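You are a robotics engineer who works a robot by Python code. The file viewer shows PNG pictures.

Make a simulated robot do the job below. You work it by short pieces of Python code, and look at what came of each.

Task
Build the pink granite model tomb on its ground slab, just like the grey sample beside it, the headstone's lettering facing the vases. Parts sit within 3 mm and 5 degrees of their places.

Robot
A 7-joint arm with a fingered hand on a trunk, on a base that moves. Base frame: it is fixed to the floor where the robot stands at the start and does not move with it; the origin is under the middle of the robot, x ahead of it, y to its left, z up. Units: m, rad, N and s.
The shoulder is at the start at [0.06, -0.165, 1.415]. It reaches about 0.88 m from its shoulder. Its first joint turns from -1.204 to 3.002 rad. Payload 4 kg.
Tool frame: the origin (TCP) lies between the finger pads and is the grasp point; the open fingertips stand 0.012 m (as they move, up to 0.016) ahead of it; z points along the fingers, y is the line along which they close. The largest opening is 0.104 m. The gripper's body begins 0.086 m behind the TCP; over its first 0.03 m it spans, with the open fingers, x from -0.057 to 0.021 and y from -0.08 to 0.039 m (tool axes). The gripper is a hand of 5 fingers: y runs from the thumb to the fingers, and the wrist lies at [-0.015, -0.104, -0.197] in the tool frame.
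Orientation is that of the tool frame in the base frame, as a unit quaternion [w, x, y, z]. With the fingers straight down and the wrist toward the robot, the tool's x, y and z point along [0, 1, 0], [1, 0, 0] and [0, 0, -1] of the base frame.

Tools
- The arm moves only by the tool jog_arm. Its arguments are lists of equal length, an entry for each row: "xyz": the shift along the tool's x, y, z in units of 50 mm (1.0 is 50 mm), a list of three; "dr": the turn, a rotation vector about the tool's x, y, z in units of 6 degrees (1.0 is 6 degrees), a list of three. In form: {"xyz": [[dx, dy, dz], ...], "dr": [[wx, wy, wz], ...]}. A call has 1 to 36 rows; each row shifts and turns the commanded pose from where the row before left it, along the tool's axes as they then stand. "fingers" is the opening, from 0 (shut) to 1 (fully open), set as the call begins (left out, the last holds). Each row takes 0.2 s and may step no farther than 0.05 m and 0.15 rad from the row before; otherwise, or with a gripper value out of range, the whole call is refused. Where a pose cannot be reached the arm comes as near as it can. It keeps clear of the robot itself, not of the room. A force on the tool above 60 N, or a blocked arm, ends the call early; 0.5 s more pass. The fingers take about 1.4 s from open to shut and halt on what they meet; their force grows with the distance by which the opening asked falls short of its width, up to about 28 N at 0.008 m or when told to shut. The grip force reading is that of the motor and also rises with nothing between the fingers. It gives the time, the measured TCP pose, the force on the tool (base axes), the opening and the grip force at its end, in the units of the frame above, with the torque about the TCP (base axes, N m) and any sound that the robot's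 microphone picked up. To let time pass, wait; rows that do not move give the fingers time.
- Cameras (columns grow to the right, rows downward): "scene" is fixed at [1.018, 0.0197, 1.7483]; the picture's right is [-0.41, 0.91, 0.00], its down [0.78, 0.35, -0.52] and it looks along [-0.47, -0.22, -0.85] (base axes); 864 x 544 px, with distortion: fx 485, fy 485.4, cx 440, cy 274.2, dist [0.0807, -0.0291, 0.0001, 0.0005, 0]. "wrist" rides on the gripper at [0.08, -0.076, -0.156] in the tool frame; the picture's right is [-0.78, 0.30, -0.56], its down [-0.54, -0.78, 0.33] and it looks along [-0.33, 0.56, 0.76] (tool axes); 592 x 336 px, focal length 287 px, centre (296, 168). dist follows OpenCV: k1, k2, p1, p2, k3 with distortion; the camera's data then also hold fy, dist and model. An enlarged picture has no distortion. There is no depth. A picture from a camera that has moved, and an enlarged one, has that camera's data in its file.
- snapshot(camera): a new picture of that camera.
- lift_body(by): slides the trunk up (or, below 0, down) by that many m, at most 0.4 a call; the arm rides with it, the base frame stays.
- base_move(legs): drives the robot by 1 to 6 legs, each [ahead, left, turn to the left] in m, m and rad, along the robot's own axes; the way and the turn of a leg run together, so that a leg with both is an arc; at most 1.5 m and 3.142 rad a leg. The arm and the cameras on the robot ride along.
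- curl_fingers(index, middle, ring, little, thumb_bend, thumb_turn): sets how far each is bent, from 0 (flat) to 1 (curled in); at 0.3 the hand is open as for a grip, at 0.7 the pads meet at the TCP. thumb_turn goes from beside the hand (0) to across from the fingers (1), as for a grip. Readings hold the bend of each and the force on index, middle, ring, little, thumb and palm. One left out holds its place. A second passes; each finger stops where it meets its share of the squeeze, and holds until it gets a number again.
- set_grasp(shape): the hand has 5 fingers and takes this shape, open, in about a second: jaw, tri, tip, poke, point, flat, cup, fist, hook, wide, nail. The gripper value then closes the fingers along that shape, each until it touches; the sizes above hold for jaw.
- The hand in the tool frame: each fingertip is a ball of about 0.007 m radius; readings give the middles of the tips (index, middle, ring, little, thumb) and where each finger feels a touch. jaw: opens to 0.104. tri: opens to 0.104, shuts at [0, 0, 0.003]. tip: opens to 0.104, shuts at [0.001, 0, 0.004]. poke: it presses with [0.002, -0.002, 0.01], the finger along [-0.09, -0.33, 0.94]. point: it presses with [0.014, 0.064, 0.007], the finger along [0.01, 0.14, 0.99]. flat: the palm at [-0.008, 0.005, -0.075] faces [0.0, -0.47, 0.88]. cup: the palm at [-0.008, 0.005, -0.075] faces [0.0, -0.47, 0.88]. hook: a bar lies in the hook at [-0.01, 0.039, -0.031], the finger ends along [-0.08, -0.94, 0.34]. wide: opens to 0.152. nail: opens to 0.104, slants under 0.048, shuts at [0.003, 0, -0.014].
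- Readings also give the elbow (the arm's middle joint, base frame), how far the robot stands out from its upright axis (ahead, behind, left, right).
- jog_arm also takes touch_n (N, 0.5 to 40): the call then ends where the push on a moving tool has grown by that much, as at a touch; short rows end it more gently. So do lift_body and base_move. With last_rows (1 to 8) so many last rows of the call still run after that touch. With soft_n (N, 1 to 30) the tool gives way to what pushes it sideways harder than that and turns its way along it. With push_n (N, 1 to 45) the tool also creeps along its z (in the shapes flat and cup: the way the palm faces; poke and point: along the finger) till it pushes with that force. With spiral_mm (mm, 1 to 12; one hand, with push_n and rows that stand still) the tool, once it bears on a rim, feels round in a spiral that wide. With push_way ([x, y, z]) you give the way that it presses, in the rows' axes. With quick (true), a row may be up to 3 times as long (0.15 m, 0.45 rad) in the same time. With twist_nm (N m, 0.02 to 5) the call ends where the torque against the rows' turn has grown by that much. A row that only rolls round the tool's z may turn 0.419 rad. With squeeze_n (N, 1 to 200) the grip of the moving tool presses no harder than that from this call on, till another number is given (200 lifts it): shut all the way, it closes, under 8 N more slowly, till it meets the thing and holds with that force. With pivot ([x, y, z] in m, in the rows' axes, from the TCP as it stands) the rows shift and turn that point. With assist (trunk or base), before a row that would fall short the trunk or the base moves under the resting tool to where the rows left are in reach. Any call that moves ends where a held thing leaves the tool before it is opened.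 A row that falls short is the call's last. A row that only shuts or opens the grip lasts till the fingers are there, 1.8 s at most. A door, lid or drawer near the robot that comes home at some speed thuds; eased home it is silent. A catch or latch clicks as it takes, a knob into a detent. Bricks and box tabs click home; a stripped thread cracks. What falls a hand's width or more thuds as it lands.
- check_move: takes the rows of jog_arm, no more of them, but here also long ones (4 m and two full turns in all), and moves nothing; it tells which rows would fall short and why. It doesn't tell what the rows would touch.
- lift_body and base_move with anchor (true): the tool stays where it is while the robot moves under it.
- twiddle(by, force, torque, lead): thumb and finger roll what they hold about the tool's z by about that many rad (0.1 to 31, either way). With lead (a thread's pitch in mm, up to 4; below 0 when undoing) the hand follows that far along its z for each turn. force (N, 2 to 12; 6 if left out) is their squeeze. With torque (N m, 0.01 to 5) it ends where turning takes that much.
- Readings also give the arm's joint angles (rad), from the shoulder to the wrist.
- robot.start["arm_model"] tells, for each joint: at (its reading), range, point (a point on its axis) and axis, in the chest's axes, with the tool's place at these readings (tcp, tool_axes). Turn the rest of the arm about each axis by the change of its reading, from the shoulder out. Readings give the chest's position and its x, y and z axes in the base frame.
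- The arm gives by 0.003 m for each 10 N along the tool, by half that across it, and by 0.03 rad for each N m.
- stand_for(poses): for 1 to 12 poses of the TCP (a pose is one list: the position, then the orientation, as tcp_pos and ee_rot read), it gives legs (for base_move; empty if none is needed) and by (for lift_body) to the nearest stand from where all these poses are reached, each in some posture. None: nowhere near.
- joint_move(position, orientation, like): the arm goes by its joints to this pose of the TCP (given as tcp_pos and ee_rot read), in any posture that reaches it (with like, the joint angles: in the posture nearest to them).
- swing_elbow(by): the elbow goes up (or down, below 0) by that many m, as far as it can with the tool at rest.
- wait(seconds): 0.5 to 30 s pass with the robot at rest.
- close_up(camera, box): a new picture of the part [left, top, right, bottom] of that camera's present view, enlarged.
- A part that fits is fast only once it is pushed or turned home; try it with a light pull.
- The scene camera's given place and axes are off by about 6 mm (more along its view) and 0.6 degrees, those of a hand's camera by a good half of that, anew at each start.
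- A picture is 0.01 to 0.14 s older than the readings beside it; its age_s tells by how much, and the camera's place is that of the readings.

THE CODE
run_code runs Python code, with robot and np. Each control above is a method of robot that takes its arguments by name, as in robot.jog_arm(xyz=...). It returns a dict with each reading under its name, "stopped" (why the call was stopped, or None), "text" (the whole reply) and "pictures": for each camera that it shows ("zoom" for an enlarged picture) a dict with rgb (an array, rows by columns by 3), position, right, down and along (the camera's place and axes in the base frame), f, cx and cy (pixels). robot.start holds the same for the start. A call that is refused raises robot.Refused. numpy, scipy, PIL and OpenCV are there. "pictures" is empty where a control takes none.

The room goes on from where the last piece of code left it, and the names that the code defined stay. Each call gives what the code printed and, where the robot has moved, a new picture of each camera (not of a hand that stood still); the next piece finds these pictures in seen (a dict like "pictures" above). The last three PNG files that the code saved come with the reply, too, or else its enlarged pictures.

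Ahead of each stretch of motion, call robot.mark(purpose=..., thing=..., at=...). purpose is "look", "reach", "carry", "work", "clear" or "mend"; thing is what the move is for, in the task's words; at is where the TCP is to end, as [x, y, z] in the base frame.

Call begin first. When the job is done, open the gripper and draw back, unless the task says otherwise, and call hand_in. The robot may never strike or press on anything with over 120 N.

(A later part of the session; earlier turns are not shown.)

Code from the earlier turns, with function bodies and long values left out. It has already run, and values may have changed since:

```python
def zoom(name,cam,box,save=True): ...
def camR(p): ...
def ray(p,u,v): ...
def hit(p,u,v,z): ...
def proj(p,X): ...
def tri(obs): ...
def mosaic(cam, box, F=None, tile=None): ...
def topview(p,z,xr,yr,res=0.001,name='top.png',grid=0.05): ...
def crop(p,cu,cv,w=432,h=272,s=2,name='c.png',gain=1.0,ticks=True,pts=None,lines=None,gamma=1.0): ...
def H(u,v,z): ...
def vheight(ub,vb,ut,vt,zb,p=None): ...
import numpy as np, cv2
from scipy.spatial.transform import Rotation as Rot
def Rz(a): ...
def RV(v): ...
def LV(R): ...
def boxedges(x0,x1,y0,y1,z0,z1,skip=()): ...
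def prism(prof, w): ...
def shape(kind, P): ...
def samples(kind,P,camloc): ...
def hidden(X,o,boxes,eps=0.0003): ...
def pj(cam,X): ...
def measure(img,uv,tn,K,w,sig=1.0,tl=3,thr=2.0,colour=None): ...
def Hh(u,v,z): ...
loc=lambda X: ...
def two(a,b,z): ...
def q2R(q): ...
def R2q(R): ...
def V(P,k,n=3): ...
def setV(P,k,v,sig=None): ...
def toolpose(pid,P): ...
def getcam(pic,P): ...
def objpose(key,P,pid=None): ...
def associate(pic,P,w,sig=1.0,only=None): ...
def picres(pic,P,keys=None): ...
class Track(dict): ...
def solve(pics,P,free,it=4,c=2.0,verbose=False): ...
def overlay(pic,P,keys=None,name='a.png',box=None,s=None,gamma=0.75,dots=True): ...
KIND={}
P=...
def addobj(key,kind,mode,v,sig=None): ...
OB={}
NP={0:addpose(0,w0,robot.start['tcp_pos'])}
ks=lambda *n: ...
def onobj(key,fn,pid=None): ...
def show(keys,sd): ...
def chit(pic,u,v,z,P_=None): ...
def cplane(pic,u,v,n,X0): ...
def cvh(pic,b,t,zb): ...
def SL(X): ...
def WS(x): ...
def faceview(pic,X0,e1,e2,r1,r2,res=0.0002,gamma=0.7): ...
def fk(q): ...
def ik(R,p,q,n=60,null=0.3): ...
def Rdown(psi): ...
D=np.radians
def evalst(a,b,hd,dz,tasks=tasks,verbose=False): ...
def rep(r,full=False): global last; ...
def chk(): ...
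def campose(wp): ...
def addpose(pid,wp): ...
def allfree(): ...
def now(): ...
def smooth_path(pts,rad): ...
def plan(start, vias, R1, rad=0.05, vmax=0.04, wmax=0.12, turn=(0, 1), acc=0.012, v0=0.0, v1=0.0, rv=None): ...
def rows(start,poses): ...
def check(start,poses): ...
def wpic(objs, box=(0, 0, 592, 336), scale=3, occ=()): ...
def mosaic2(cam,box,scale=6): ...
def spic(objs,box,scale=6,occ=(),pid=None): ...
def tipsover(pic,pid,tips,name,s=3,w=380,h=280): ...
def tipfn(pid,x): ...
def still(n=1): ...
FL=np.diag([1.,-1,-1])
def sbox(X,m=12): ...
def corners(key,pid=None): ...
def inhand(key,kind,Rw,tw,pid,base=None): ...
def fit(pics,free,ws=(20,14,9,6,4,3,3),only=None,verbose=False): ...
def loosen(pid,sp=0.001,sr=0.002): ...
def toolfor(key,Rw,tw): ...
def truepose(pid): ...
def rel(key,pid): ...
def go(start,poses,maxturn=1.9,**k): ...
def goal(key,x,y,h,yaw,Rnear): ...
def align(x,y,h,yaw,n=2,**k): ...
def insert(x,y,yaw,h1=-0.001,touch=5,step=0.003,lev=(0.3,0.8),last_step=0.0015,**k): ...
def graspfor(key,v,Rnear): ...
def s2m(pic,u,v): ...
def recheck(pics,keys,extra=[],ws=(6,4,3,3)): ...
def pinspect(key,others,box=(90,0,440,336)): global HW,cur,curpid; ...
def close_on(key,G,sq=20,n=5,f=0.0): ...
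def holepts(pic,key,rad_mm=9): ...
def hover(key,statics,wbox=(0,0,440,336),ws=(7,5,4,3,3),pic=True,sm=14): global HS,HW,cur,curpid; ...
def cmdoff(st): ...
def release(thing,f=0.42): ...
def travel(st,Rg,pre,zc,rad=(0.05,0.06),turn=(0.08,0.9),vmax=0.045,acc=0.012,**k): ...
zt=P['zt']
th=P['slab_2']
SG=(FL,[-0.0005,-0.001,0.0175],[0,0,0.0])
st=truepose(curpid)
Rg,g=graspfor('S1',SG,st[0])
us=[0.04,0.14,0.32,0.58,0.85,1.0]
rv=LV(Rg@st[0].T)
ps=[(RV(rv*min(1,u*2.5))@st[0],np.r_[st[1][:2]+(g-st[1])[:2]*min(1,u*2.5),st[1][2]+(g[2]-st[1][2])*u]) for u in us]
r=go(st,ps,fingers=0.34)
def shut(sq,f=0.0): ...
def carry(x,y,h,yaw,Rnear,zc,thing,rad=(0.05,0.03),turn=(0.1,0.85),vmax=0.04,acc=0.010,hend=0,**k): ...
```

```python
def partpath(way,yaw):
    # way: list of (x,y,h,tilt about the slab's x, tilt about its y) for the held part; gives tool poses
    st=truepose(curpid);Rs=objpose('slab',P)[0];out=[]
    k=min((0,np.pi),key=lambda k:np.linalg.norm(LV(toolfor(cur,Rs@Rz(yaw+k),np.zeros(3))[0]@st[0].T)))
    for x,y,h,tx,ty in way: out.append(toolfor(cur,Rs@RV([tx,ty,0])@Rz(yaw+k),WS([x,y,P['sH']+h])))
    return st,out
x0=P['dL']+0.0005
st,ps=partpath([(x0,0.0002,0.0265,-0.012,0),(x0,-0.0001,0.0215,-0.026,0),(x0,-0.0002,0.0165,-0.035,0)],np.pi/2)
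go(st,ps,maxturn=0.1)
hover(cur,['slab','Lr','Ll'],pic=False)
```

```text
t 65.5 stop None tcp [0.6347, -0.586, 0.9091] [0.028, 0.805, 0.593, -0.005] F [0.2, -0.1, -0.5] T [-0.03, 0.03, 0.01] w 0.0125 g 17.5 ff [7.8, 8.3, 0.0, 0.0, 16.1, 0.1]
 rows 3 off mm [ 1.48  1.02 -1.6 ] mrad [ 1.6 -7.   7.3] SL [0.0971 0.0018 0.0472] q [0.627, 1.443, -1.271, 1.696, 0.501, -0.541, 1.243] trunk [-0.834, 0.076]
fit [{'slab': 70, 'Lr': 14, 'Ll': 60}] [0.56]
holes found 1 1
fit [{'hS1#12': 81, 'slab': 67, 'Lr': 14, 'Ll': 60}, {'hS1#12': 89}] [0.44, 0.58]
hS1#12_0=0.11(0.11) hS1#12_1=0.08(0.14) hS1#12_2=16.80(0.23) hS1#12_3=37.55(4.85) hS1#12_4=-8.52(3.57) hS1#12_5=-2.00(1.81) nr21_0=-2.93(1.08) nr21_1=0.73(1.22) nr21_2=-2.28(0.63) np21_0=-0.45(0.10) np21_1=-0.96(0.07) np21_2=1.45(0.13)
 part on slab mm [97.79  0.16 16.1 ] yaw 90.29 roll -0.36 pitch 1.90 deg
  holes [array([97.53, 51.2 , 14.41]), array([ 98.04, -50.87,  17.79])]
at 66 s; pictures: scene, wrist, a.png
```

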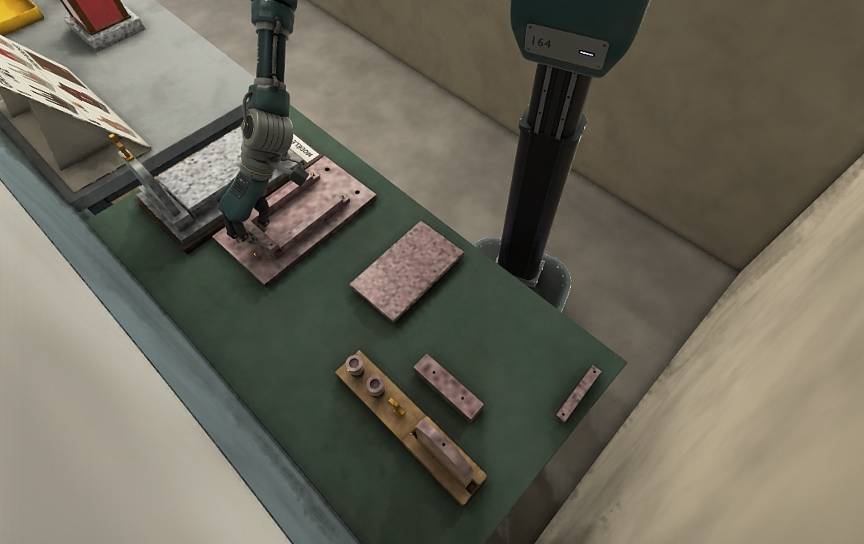

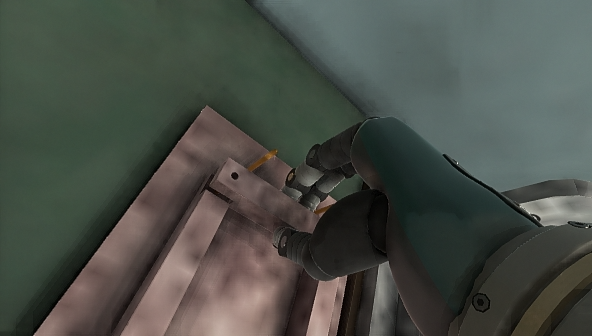

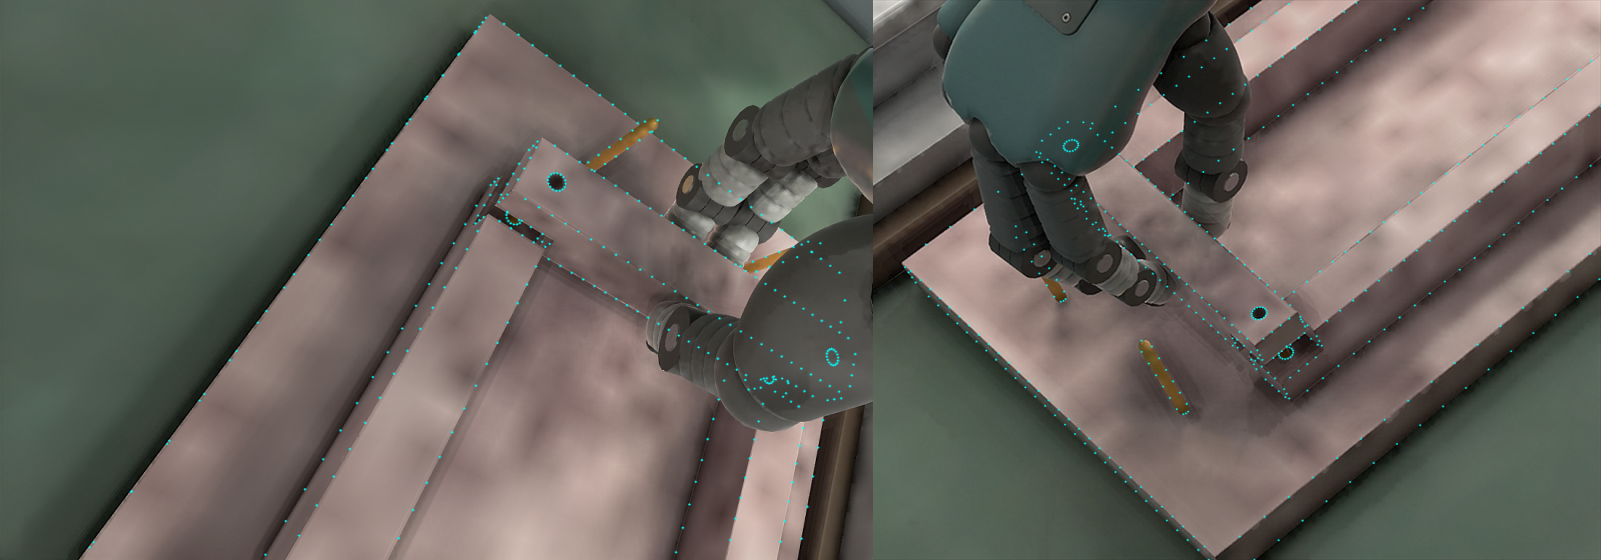

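```python
x1=P['dL']+0.0005;tx=-0.033;yw=np.pi/2+np.radians(0.15)
way=[(x1,0.0000,0.0145,tx,0.003),(x1,0.0000,0.0128,tx,0.003),(x1,0.0005,0.0112,tx,0.003),(x1-0.0002,0.0007,0.0096,tx,0.003),(x1-0.0003,0.0005,0.0076,tx,0.003),(x1-0.0003,0.0004,0.0054,tx*0.7,0.003),(x1-0.0003,0.0003,0.0032,tx*0.35,0.003),(x1-0.0003,0.0003,0.0012,0,0.003),(x1-0.0003,0.0003,-0.0006,0,0.003)]
st,ps=partpath(way,yw);go(st,ps,maxturn=0.1,touch_n=5)
hover(cur,['slab','Lr','Ll'],pic=False)
```

```text
t 67.6 stop stopped in row 8: the force on the tool changed by as much as was asked; the commanded pose now lies on the row's line, as far along as the tool got tcp [0.6329, -0.5861, 0.9006] [0.023, 0.804, 0.594, -0.001] F [0.2, -1.0, 1.1] T [-0.04, 0.06, 0.0] w 0.0126 g 17.6 ff [7.8, 9.4, 0.0, 0.0, 17.1, 0.0]
 rows 9 off mm [-0.28  0.26  7.35] mrad [-18.1   5.6   6.8] SL [0.0953 0.0005 0.0394] q [0.613, 1.429, -1.272, 1.672, 0.501, -0.517, 1.244] trunk [-0.835, 0.075]
fit [{'slab': 77, 'Lr': 13, 'Ll': 56}] [0.6]
holes found 1 1
fit [{'hS1#13': 69, 'slab': 76, 'Lr': 13, 'Ll': 56}, {'hS1#13': 94}] [0.35, 0.56]
hS1#13_0=-1.10(0.11) hS1#13_1=0.06(0.13) hS1#13_2=16.69(0.25) hS1#13_3=39.60(4.86) hS1#13_4=83.95(3.89) hS1#13_5=-3.80(1.76) nr22_0=-2.44(1.07) nr22_1=-0.68(1.26) nr22_2=-3.10(0.64) np22_0=0.23(0.10) np22_1=-0.37(0.07) np22_2=0.20(0.12)
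 part on slab mm [96.31 -1.38  7.1 ] yaw 90.17 roll 0.19 pitch 6.50 deg
  holes [array([96.17, 49.36,  1.32]), array([ 96.46, -52.11,  12.88])]
at 68 s; pictures: scene, wrist, a.png
```

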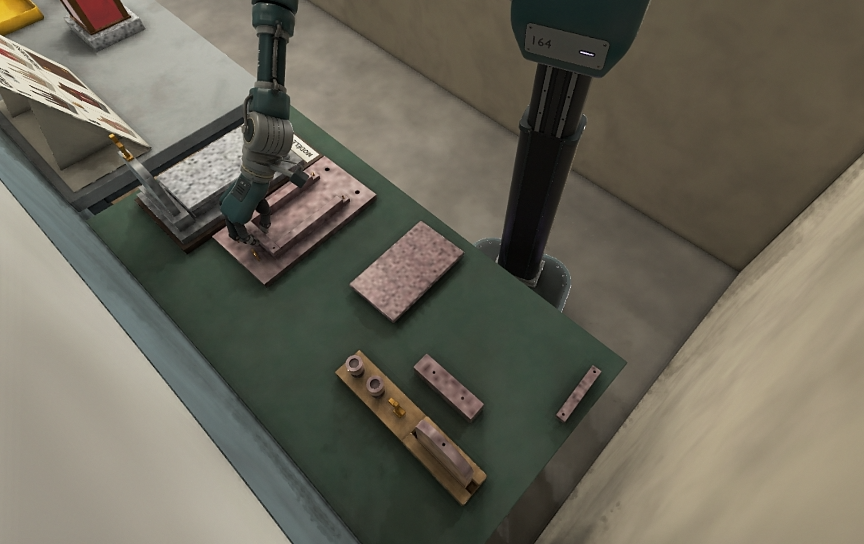

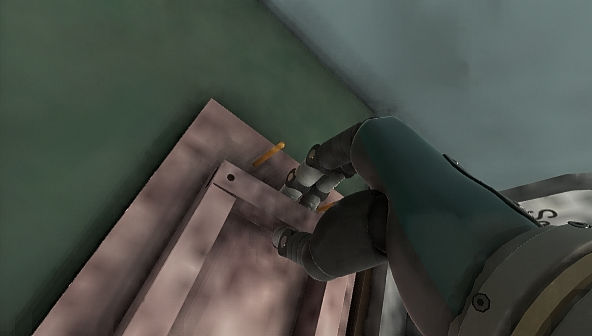

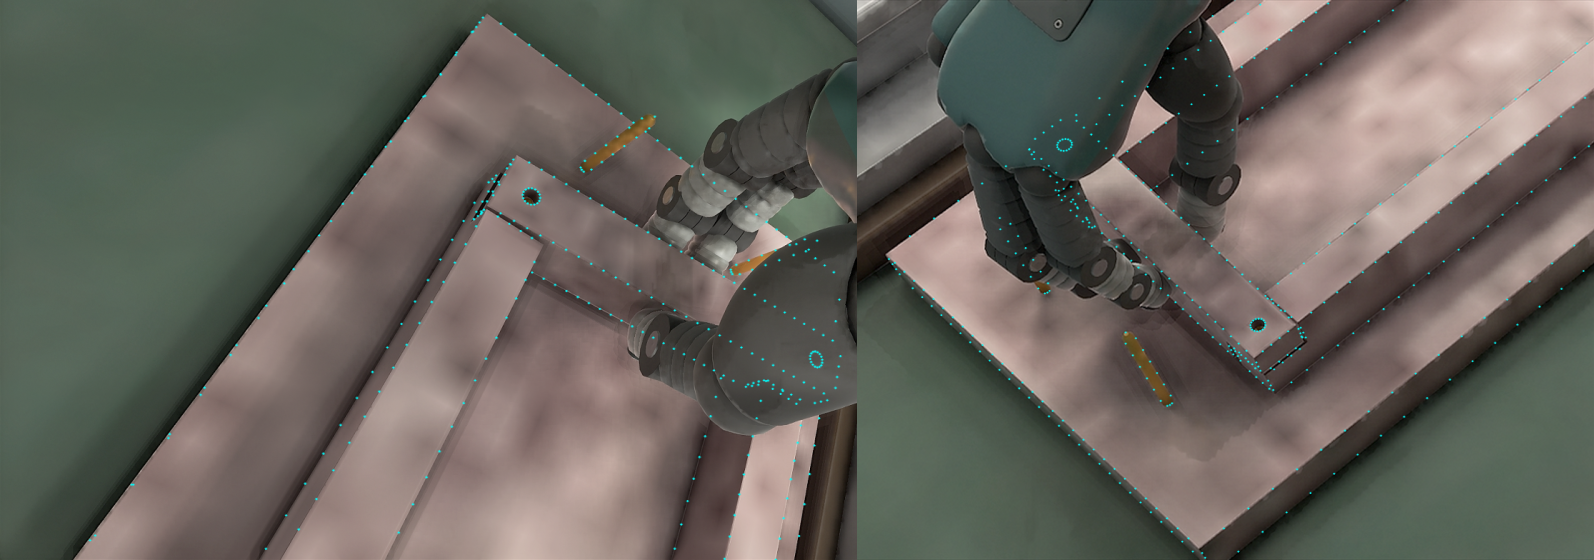

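```python
robot.mark(purpose='mend',thing='first short kerb, caught on the right lap',at=(truepose(curpid)[1]-[0,0,0.007]).tolist())
x1=0.0964
way=[(x1,-0.0010,0.0090,-D(5.0),0.003),(x1,-0.0002,0.0106,-D(3.2),0.003),(x1,0.0010,0.0115,-D(1.6),0.003)]
st,ps=partpath(way,np.pi/2+D(0.15));go(st,ps,maxturn=0.15)
hover(cur,['slab','Lr','Ll'],pic=False)
```

```text
t 68.7 stop None tcp [0.6331, -0.5852, 0.9043] [-0.006, 0.805, 0.592, 0.038] F [-0.3, -1.3, -0.5] T [-0.05, -0.01, -0.05] w 0.0125 g 18.1 ff [7.8, 9.0, 0.1, 0.1, 16.5, 0.0]
 rows 3 off mm [1.23 0.06 0.62] mrad [12.2 -2.3 -0. ] SL [0.0969 0.0016 0.0446] q [0.614, 1.452, -1.278, 1.646, 0.606, -0.403, 1.21] trunk [-0.835, 0.075]
fit [{'slab': 62, 'Lr': 13, 'Ll': 59}] [0.36]
holes found 1 1
fit [{'hS1#14': 79, 'slab': 61, 'Lr': 13, 'Ll': 60}, {'hS1#14': 102}] [0.37, 0.85]
hS1#14_0=-1.05(0.10) hS1#14_1=0.21(0.13) hS1#14_2=17.24(0.22) hS1#14_3=40.44(4.65) hS1#14_4=56.10(3.13) hS1#14_5=1.51(1.65) nr23_0=-1.26(1.17) nr23_1=0.08(1.26) nr23_2=-1.10(0.67) np23_0=-0.41(0.11) np23_1=-0.48(0.06) np23_2=-0.48(0.13)
 part on slab mm [97.45  1.12 11.1 ] yaw 90.42 roll 0.28 pitch -0.62 deg
  holes [array([97.08, 52.18, 11.65]), array([ 97.83, -49.94,  10.54])]
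at 69 s; pictures: scene, wrist, a.png
```

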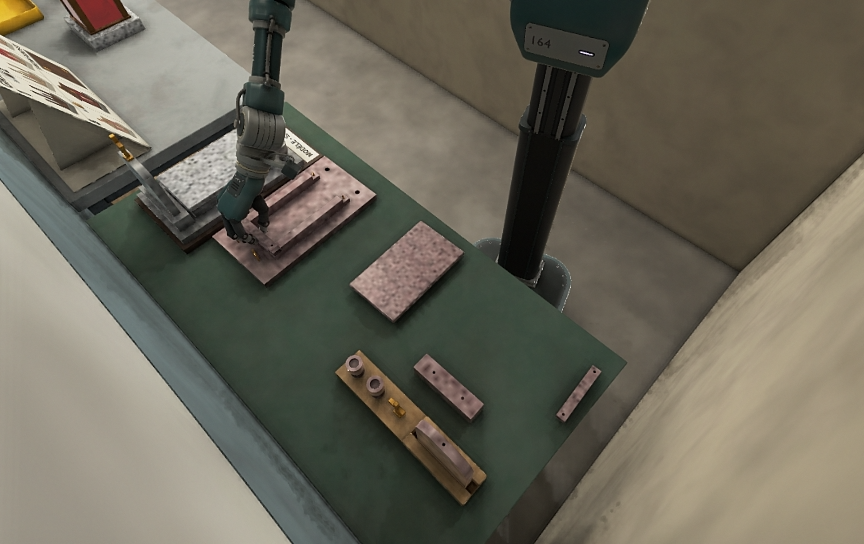

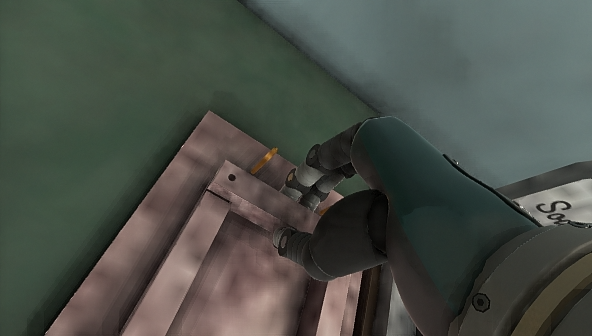

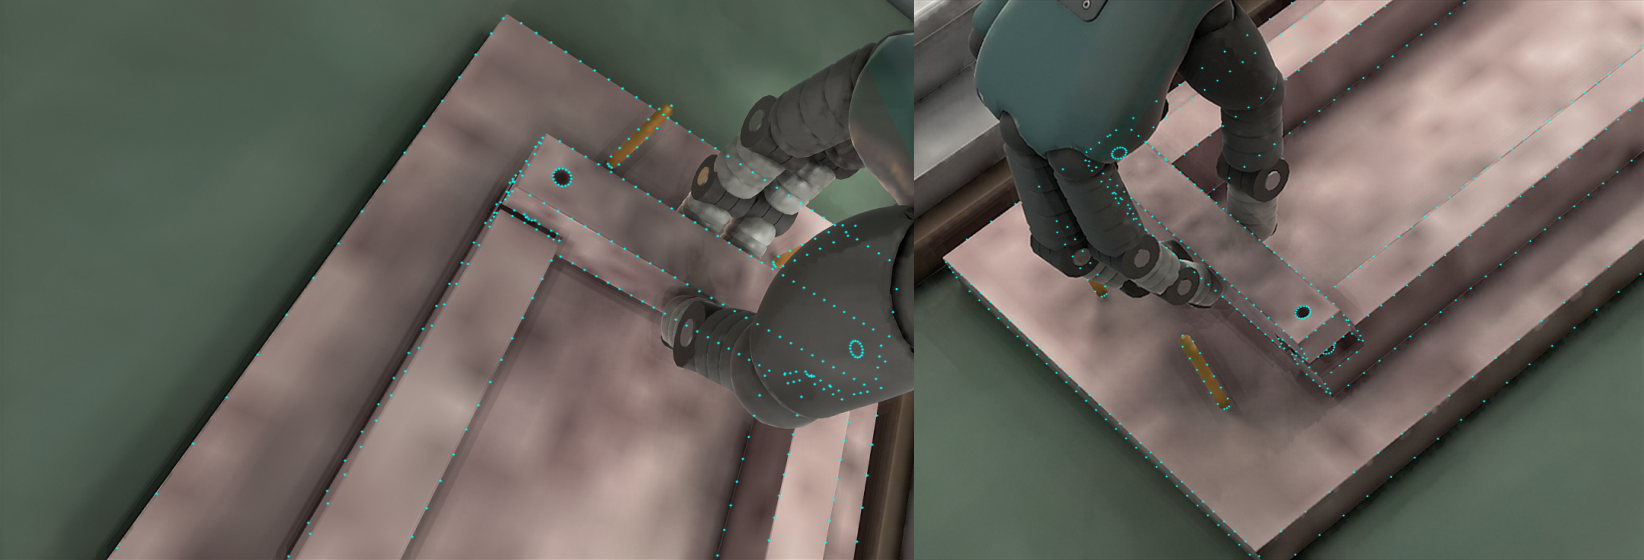

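```python
robot.mark(purpose='carry',thing='first short kerb',at=(truepose(curpid)[1]-[0,0,0.011]).tolist())
x1=0.0961;tx=D(0.5);yw=np.pi/2+D(0.15)
way=[(x1,0.0002,0.0103,tx,0.003),(x1,0.0001,0.0088,tx,0.003),(x1,0.0001,0.0068,tx,0.003),(x1,0.0001,0.0044,tx*.6,0.003),(x1,0.0001,0.002,tx*.3,0.003),(x1,0.0001,0.0003,0,0.003),(x1,0.0001,-0.001,0,0.003)]
st,ps=partpath(way,yw);go(st,ps,maxturn=0.1,touch_n=5)
hover(cur,['slab','Lr','Ll'],pic=False)
```

```text
t 70.4 stop None tcp [0.6336, -0.5851, 0.8935] [-0.003, 0.808, 0.588, 0.031] F [0.9, -1.7, 2.5] T [-0.05, 0.02, -0.02] w 0.0134 g 17.8 ff [8.8, 8.6, 0.0, 0.0, 15.7, 0.0]
 rows 7 off mm [-0.6   0.67  0.55] mrad [-0.9  2.8 -3.1] SL [0.0945 0.0006 0.0326] q [0.586, 1.431, -1.271, 1.632, 0.536, -0.414, 1.269] trunk [-0.835, 0.075]
fit [{'slab': 66, 'Lr': 14, 'Ll': 51}] [0.39]
holes found 1 1
fit [{'hS1#15': 71, 'slab': 65, 'Lr': 14, 'Ll': 55}, {'hS1#15': 99}] [0.35, 0.51]
hS1#15_0=-1.50(0.11) hS1#15_1=-0.01(0.14) hS1#15_2=16.49(0.23) hS1#15_3=34.28(5.00) hS1#15_4=54.20(3.52) hS1#15_5=2.09(1.58) nr24_0=-1.40(1.14) nr24_1=-0.93(1.22) nr24_2=-0.89(0.66) np24_0=0.77(0.10) np24_1=0.28(0.06) np24_2=-0.15(0.13)
 part on slab mm [95.71  0.52  0.11] yaw 89.95 roll -0.12 pitch 0.05 deg
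  holes [array([95.75, 51.58,  0.07]), array([ 95.66, -50.54,   0.15])]
at 70 s; pictures: scene, wrist, a.png
```

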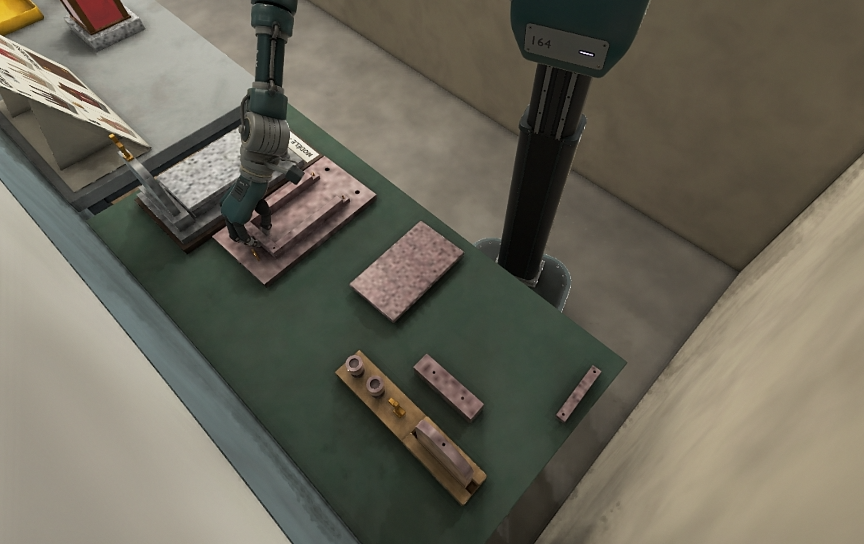

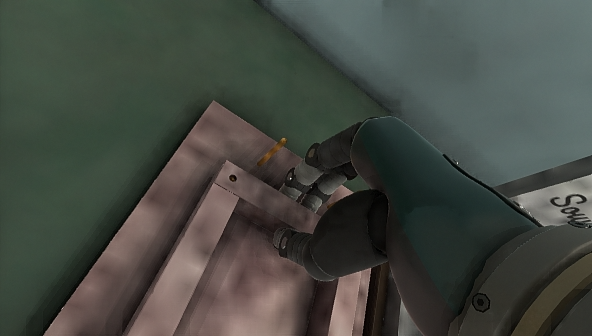

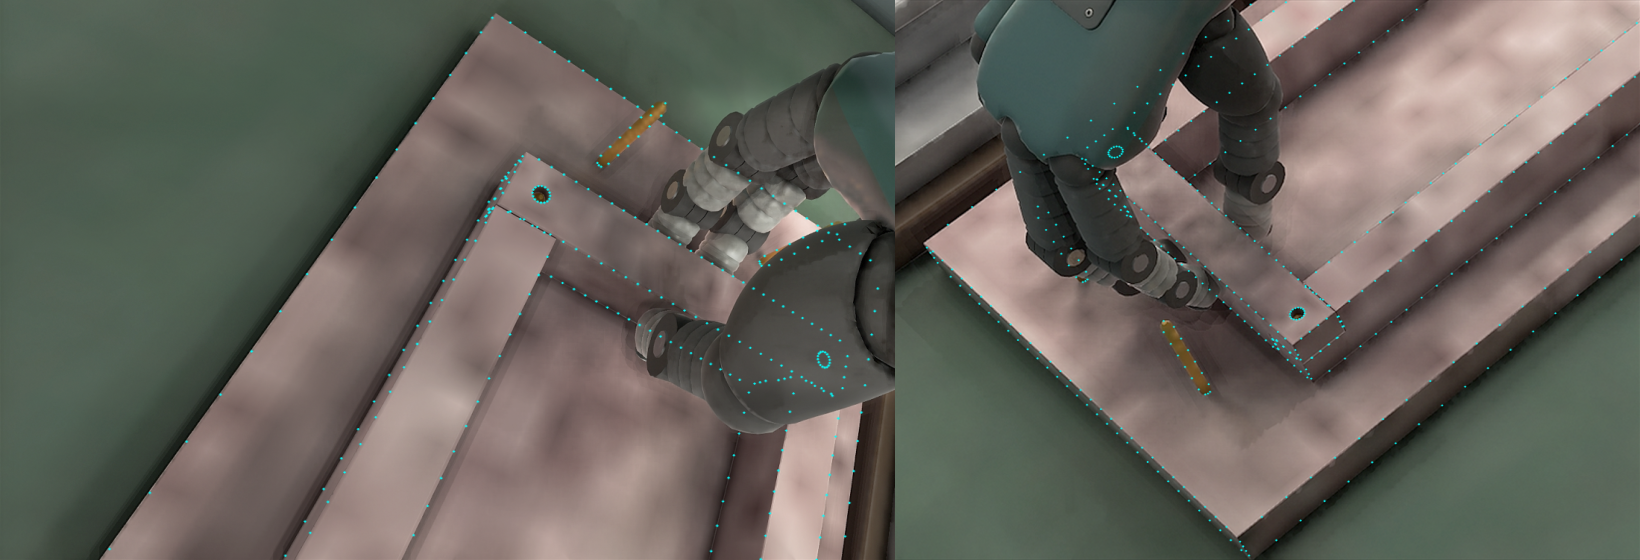

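```python
OB['Sb']=addobj('Sb','short',('on','slab'),[0.0957,0.0005,0,0,0,np.pi/2])
def cmdpose(st):
    # the robot's own commanded pose, read from check_move (nothing moves)
    tips=np.array(last['fingertips']);A=[];Bm=[]
    for d in([0,0,0],[0.6,0,0],[-0.6,0,0],[0,0.6,0],[0,-0.6,0],[0,0,-0.4]):
        d=np.array(d)+np.random.rand(3)*0.001
        c=robot.check_move(xyz=[(d/0.05).tolist()],dr=[[0,0,0]])
        A.append(tips+d);Bm.append(np.array(c['fingertips at the last pose, as now bent (base frame)']))
    A=np.concatenate(A);Bm=np.concatenate(Bm);R=Rot.align_vectors(Bm-Bm.mean(0),A-A.mean(0))[0].as_matrix();t=Bm.mean(0)-R@A.mean(0)
    print(' commanded - true mm',((t-st[1])*1000).round(2),'mrad',(LV(R@st[0].T)*1000).round(1));return R,t
def travel(st,Rg,pre,zc,rad=(0.05,0.06),turn=(0.08,0.9),vmax=0.045,acc=0.012,vias=None,**k):
    sc=cmdpose(st)
    ps=plan(sc,(vias or [np.r_[sc[1][:2],zc],np.r_[pre[:2],zc]])+[pre],Rg,rad=list(rad),vmax=vmax,acc=acc,turn=turn)
    r=go(sc,ps,**k);print(' elbow',SL(r['elbow']));return r
Rg,g=graspfor('S2',SG,Rdown(th+np.pi/2));print(SL(g))
st=release('first short kerb',0.32)
robot.mark(purpose='reach',thing='second short kerb',at=g.tolist())
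travel(st,Rg,g+[0,0,0.028],zt+0.11,rad=(0.04,0.07),turn=(0.12,0.9))
def near(key,others,box=(0,0,440,336)):
    # checks from the fixed camera that the part has not moved, then places the hand against it
    S=spic([key],sbox(corners(key),20),occ=others);Po=recheck([S],[key]);a=overlay(S,P,None,'b.png',s=1.0)
    pinspect(key,others,box)
near('S2',[])
```

```text
[-0.0789  0.6985  0.0175]
t 72.1 stop None tcp [0.6312, -0.5848, 0.8925] [-0.003, 0.808, 0.589, 0.033] F [-0.2, 0.1, -1.0] T [-0.02, 0.05, -0.01] w 0.0341 g 0.0 ff [0.0, 0.0, 0.0, 0.0, 0.0, 0.0]
 commanded - true mm [-1.35 -0.03 -1.31] mrad [1.8 1.6 3.6]
t 77.9 stop None tcp [0.6765, 0.1318, 0.906] [-0.002, 0.144, 0.99, 0.0] F [0.0, -0.1, -0.7] T [0.0, -0.02, -0.01] w 0.0341 g 0.0 ff [0.1, 0.0, 0.1, 0.0, 0.0, 0.0]
 rows 23 off mm [-0.12 -1.96  1.55] mrad [1.9 3.4 1.7] SL [-0.0784  0.6966  0.0471] q [1.044, -0.012, -1.527, 1.134, 1.161, -0.757, -0.15] trunk [-0.835, 0.075]
 elbow [-0.1064  0.2827  0.3129]
fit [{'S2': 71}] [0.09]
  S2 moved mm/mrad [ 0.01 -0.01  0.27] SL [-0.0784  0.6975  0.    ]
fit [{'S2': 65}] [0.37]
part in tool [-1.11 -0.68 46.74] np [-0.37  1.71 -0.3 ]
at 78 s; pictures: scene, wrist, b.png, a.png
```

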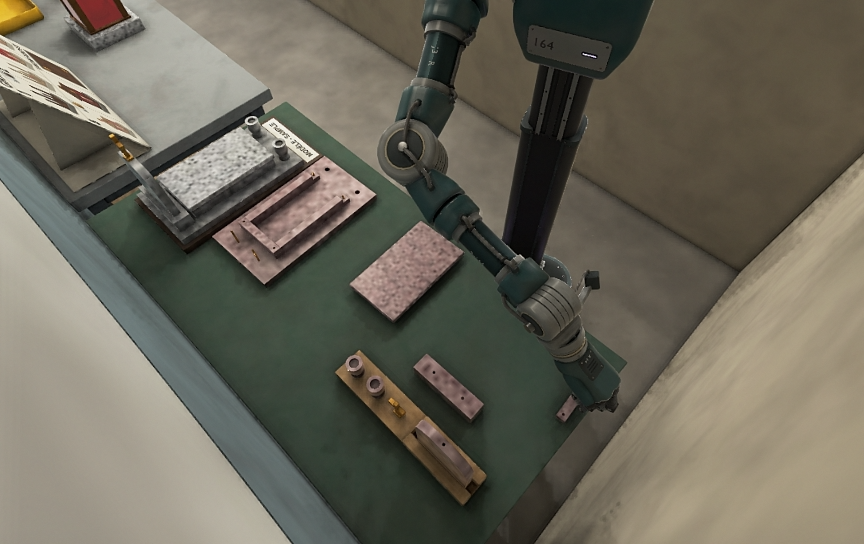

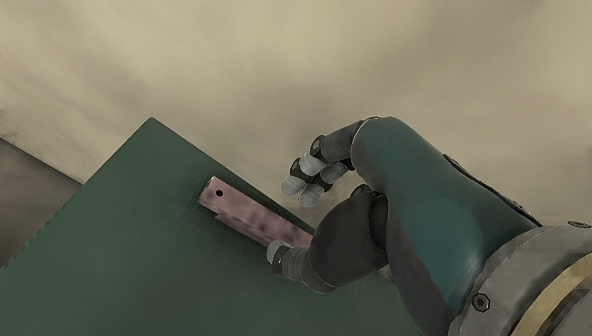

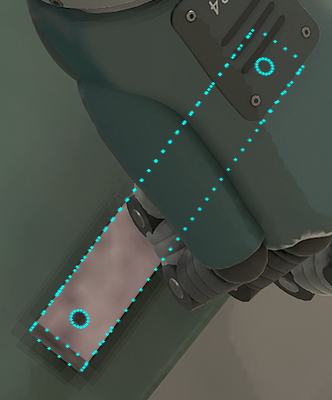

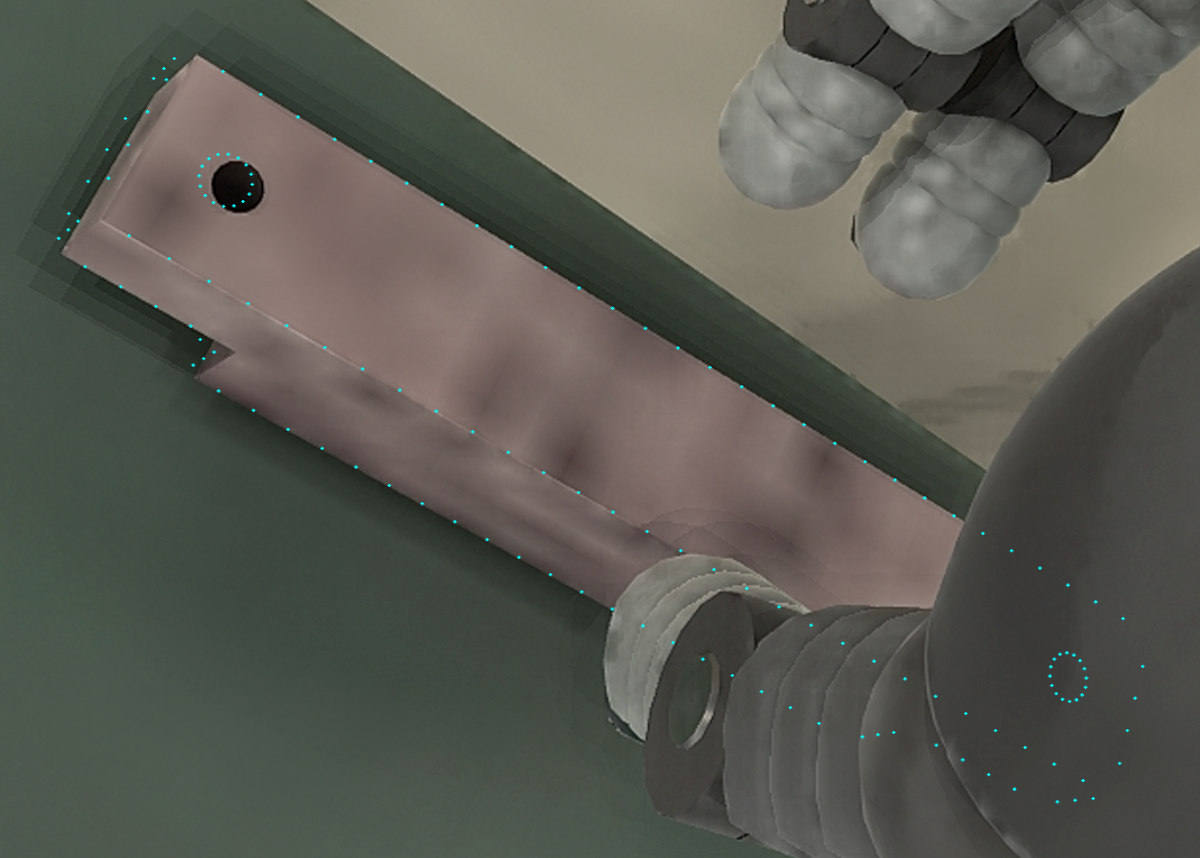

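```python
def pinspect(key,others,box=(90,0,440,336),new=True):
    global cur,curpid,HW
    if new: HW=wpic([key]+others,box,4);curpid=HW['pid'];loosen(curpid,0.0008,0.002)
    HW['A']={};HW['pts']=holepts(HW,key,5) if KIND[key]!='slab' else []
    if HW['pts']: solve([HW],P,NP[curpid],3,200)
    HW['pts']=[]
    fit([HW],NP[curpid],(10,6,4,3));R,t=truepose(curpid);Ro,to=objpose(key,P)
    print('part in tool',(R.T@(to-t)*1000).round(2),'np',(V(P,'np%s_'%curpid)*1000).round(2));overlay(HW,P,None,'a.png')
pinspect('S2',[],new=False)
def descend(key,G,us=(0.2,0.55,0.85,1.0),**k):
    st=truepose(curpid);Rg,g=graspfor(key,G,st[0]);rv=LV(Rg@st[0].T)
    ps=[(RV(rv*min(1,u*2.5))@st[0],np.r_[st[1][:2]+(g-st[1])[:2]*min(1,u*2.5),st[1][2]+(g[2]-st[1][2])*u]) for u in us]
    return go(st,ps,maxturn=0.2,**k)
descend('S2',SG);shut(18)
addobj('hS2','short',('hand',FL),[-0.0002,0,0.0168,0.03,0,0])
hover('hS2',[],pic=False)
```

```text
fit [{'S2': 85}] [0.27]
part in tool [-2.28 -0.77 46.53] np [-1.47  2.12 -0.51]
t 79.2 stop None tcp [0.6796, 0.1315, 0.8774] [-0.002, 0.144, 0.99, 0.001] F [0.2, 0.8, -0.5] T [0.02, 0.02, -0.04] w 0.0341 g 0.0 ff [0.0, 0.0, 0.1, 0.1, 0.1, 0.0]
 rows 4 off mm [ 1.55 -1.53 -0.74] mrad [0.6 4.7 1.7] SL [-0.077   0.6975  0.0168] q [0.998, -0.042, -1.529, 1.042, 1.178, -0.71, -0.23] trunk [-0.835, 0.075]
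t 80.9 stop None tcp [0.6796, 0.1311, 0.8772] [-0.002, 0.144, 0.99, 0.001] F [0.5, 0.2, -0.1] T [0.02, 0.01, 0.03] w 0.0123 g 17.6 ff [8.6, 8.6, 0.0, 0.0, 17.0, 0.0]
[[0.0089, 0.0076, 0.0043], [-0.0091, 0.0069, 0.0042], None, None, [-0.0002, -0.0119, 0.0022]] [[0.0086, 0.0118, 0.0042], [-0.0086, 0.0106, 0.004], [-0.0252, -0.0067, -0.0594], [-0.0359, -0.0066, -0.0664], [0.001, -0.015, 0.0022]]
holes found 1 1
fit [{'hS2#16': 78}, {'hS2#16': 59}] [0.16, 0.16]
hS2#16_0=0.54(0.20) hS2#16_1=-1.88(0.28) hS2#16_2=15.90(0.56) hS2#16_3=10.76(4.76) hS2#16_4=2.45(6.66) hS2#16_5=-14.89(3.63) nr26_0=0.29(1.96) nr26_1=-0.23(1.99) nr26_2=0.09(1.94) np26_0=-0.34(0.45) np26_1=1.41(0.29) np26_2=0.30(0.76)
 part on slab mm [-78.23 696.46 -14.86] yaw -179.61 roll 0.66 pitch -0.11 deg
  holes [array([-129.3 ,  696.12,  -14.76]), array([-27.17, 696.81, -14.95])]
at 81 s; pictures: scene, wrist, a.png
```

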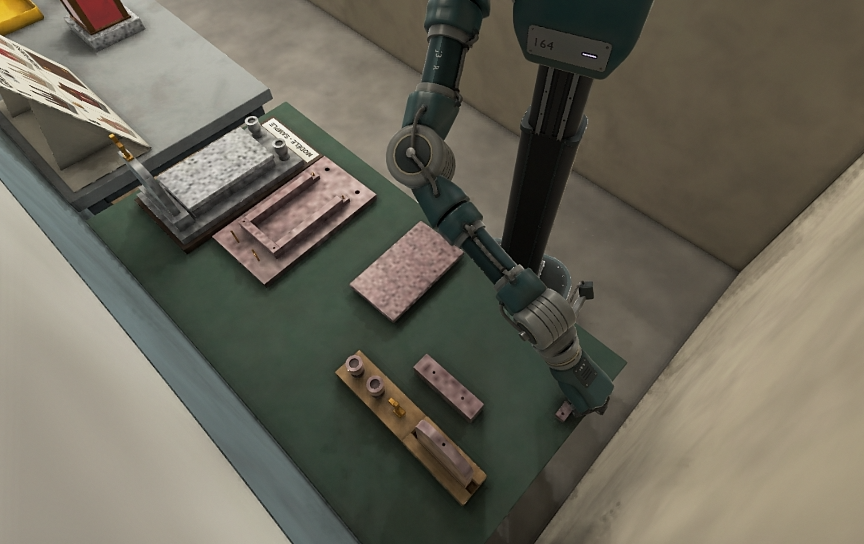

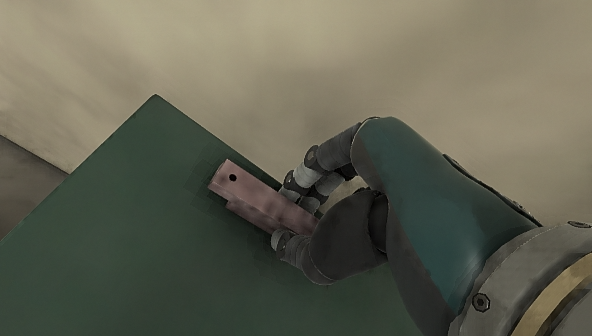

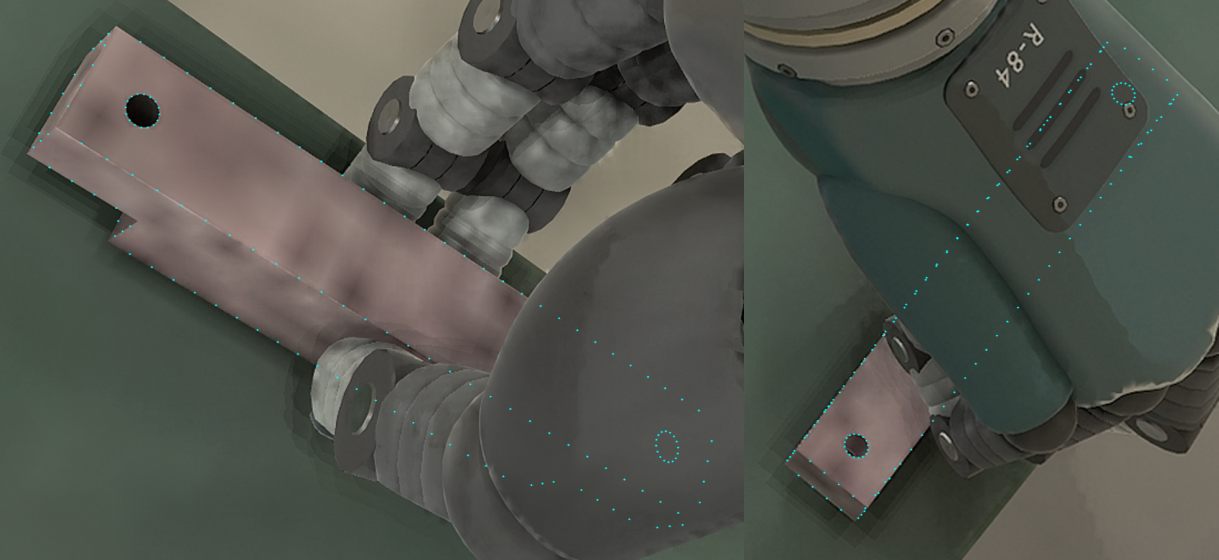

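```python
xy=lambda k:[k+'_0',k+'_1',k+'_5']
F1=spic(['slab','Lr','Ll','Sb'],(210,150,385,290),6)
Po=dict(P);sd=fit([F1],OB['slab']+xy('Lr')+xy('Ll')+xy('Sb'),(5,4,3,3));show(xy('Lr')+xy('Ll')+xy('Sb'),sd);print('slab moved',[(P[a]-Po[a])*1000 for a in OB['slab']])
for k in('Lr','Ll'):
    R,t=objpose(k,P);print(k,'front hole',(SL(t-R[:,0]*P['dL'])*1000).round(2))
overlay(F1,P,None,'c.png')
carry(-P['dL']-0.0008,0.0005,0.028,np.pi/2,Rdown(th),zt+0.09,'second short kerb',rad=(0.05,0.03),turn=(0.08,0.85))
hover(cur,['slab','Lr','Ll','Sb'],pic=False)
```

```text
fit [{'slab': 213, 'Lr': 131, 'Ll': 137, 'Sb': 129}] [0.39]
Lr_0=-0.39(0.11) Lr_1=-51.06(0.10) Lr_5=-0.20(1.28) Ll_0=-0.44(0.11) Ll_1=51.40(0.10) Ll_5=1.87(1.23) Sb_0=95.63(0.07) Sb_1=0.40(0.14) Sb_5=1568.60(1.39)
slab moved [np.float64(-0.011085220518958216), np.float64(-0.019485283545672694), np.float64(0.08790990753754224)]
Lr front hole [-96.5  -51.04  15.81]
Ll front hole [-96.56  51.22  15.81]
to [-0.0952 -0.0001  0.0597] [  0.2315  -0.7011 -90.3837]
 commanded - true mm [ 0.53 -0.1  -0.4 ] mrad [-2.6 -8.  -2.8]
t 86.8 stop None tcp [0.4502, -0.5283, 0.9207] [0.003, 0.803, 0.596, 0.001] F [-0.8, -0.2, -1.2] T [0.0, -0.01, 0.02] w 0.0119 g 18.3 ff [8.0, 8.5, 0.1, 0.0, 16.5, 0.1]
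 rows 24 off mm [ 0.72 -0.14  0.26] mrad [-2.2  3.1  1.4] SL [-0.0945  0.      0.06  ] q [0.431, 1.777, -1.531, 2.185, -0.276, -0.611, 2.066] trunk [-0.835, 0.075]
 elbow [-0.3002 -0.1567  0.5289]
fit [{'slab': 164, 'Lr': 26, 'Ll': 140, 'Sb': 121}] [0.58]
holes found 1 1
fit [{'hS2#17': 78, 'slab': 161, 'Lr': 26, 'Ll': 135, 'Sb': 122}, {'hS2#17': 72}] [0.51, 0.31]
hS2#17_0=0.00(0.10) hS2#17_1=-2.12(0.12) hS2#17_2=16.49(0.15) hS2#17_3=22.19(4.90) hS2#17_4=21.17(3.49) hS2#17_5=-14.35(1.88) nr27_0=-0.24(0.76) nr27_1=-0.45(0.55) nr27_2=-0.20(0.27) np27_0=-1.30(0.04) np27_1=0.15(0.05) np27_2=0.49(0.11)
 part on slab mm [-97.74  -0.26  28.15] yaw 90.10 roll 0.75 pitch 1.26 deg
  holes [array([-97.83,  50.79,  27.04]), array([-97.64, -51.31,  29.27])]
at 87 s; pictures: scene, wrist, c.png, a.png
```

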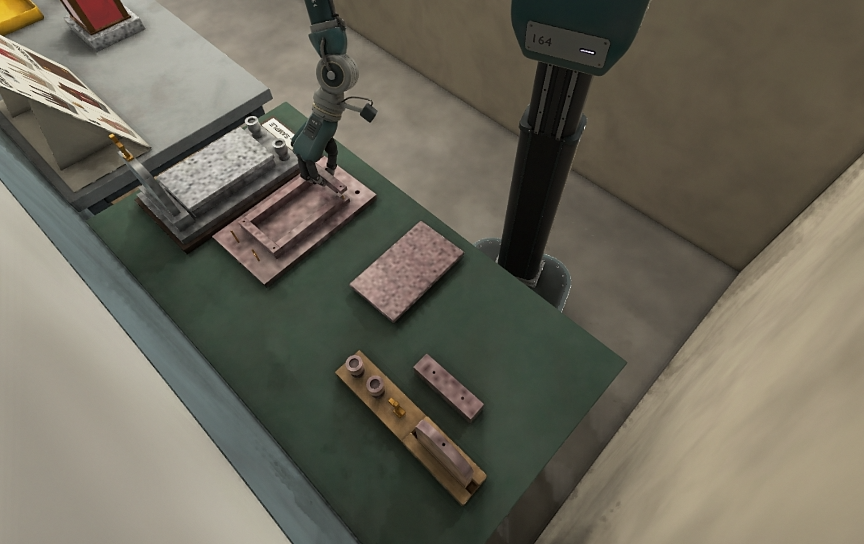

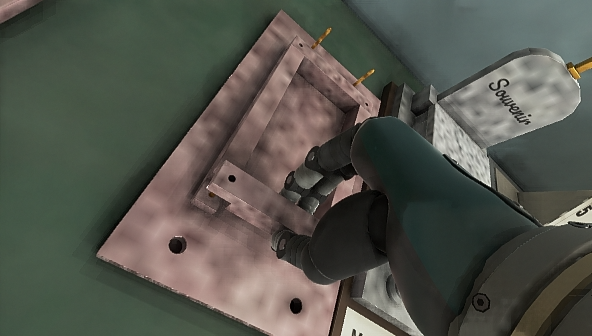

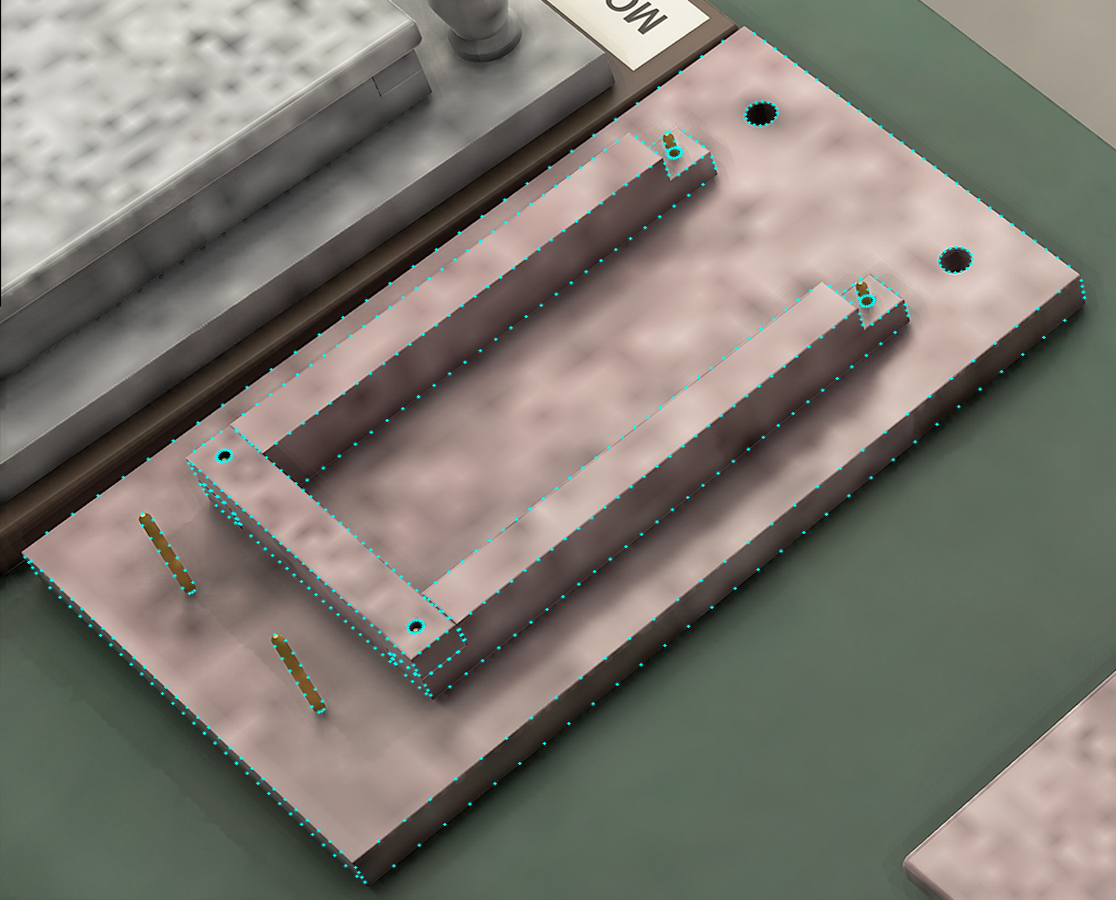

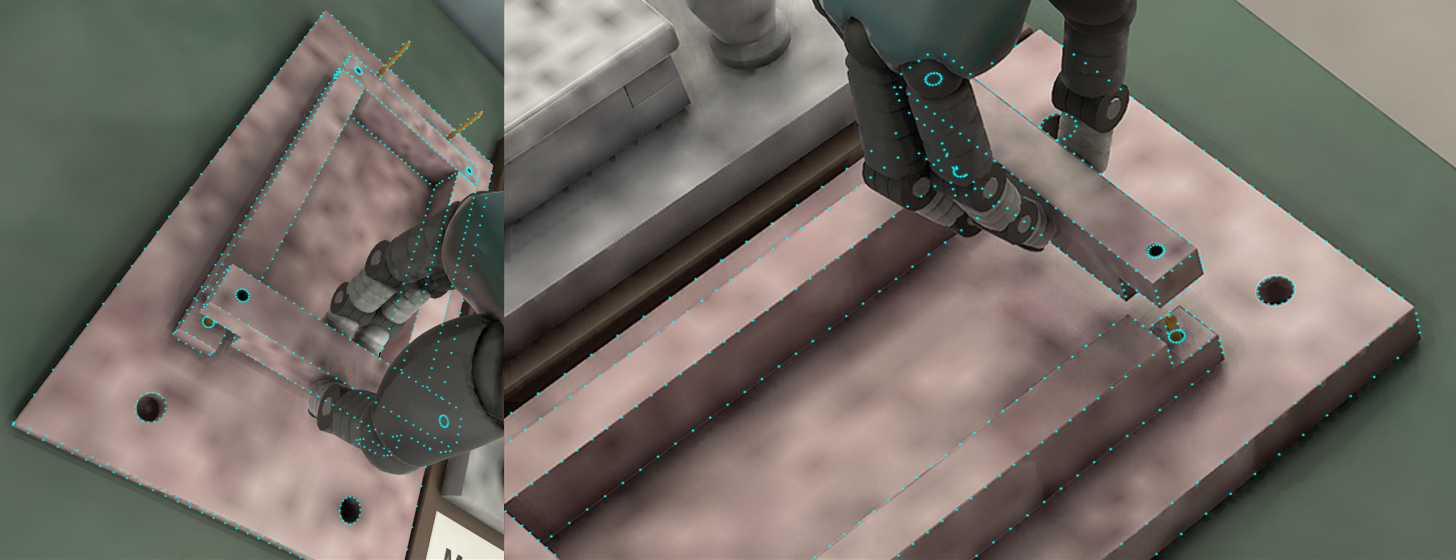

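```python
x1=-0.0970;ty=D(0.6);yw=np.pi/2+D(0.05)
way=[(x1-0.0003,-0.0005,0.025,-D(1.4),ty),(x1,-0.0006,0.020,-D(1.6),ty),(x1,-0.0006,0.0155,-D(1.7),ty),(x1,-0.0006,0.0125,-D(1.7),ty)]
st,ps=partpath(way,yw);go(st,ps,maxturn=0.1)
hover(cur,['slab','Lr','Ll','Sb'],pic=False)
```

```text
t 87.9 stop None tcp [0.452, -0.5293, 0.905] [0.007, 0.804, 0.595, 0.001] F [-0.6, -0.9, -1.2] T [-0.02, 0.04, -0.06] w 0.0119 g 18.1 ff [8.0, 8.3, 0.2, 0.0, 16.8, 0.0]
 rows 4 off mm [ 1.86 -1.28 -0.43] mrad [ 0.1 -1.  -2. ] SL [-0.0929 -0.0011  0.0444] q [0.429, 1.73, -1.552, 2.145, -0.316, -0.632, 2.093] trunk [-0.835, 0.075]
fit [{'slab': 155, 'Lr': 24, 'Ll': 123, 'Sb': 125}] [0.63]
holes found 1 1
fit [{'hS2#18': 83, 'slab': 157, 'Lr': 24, 'Ll': 123, 'Sb': 124}, {'hS2#18': 68}] [0.48, 0.31]
hS2#18_0=0.10(0.10) hS2#18_1=-2.34(0.12) hS2#18_2=16.25(0.16) hS2#18_3=25.09(4.86) hS2#18_4=19.73(3.58) hS2#18_5=-11.50(1.99) nr28_0=-0.01(0.71) nr28_1=-2.16(0.55) nr28_2=2.00(0.29) np28_0=-1.11(0.04) np28_1=0.69(0.05) np28_2=-0.38(0.11)
 part on slab mm [-96.28  -0.83  11.91] yaw 90.22 roll 0.60 pitch 1.56 deg
  holes [array([-96.48,  50.22,  10.52]), array([-96.08, -51.87,  13.3 ])]
at 88 s; pictures: scene, wrist, a.png
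```

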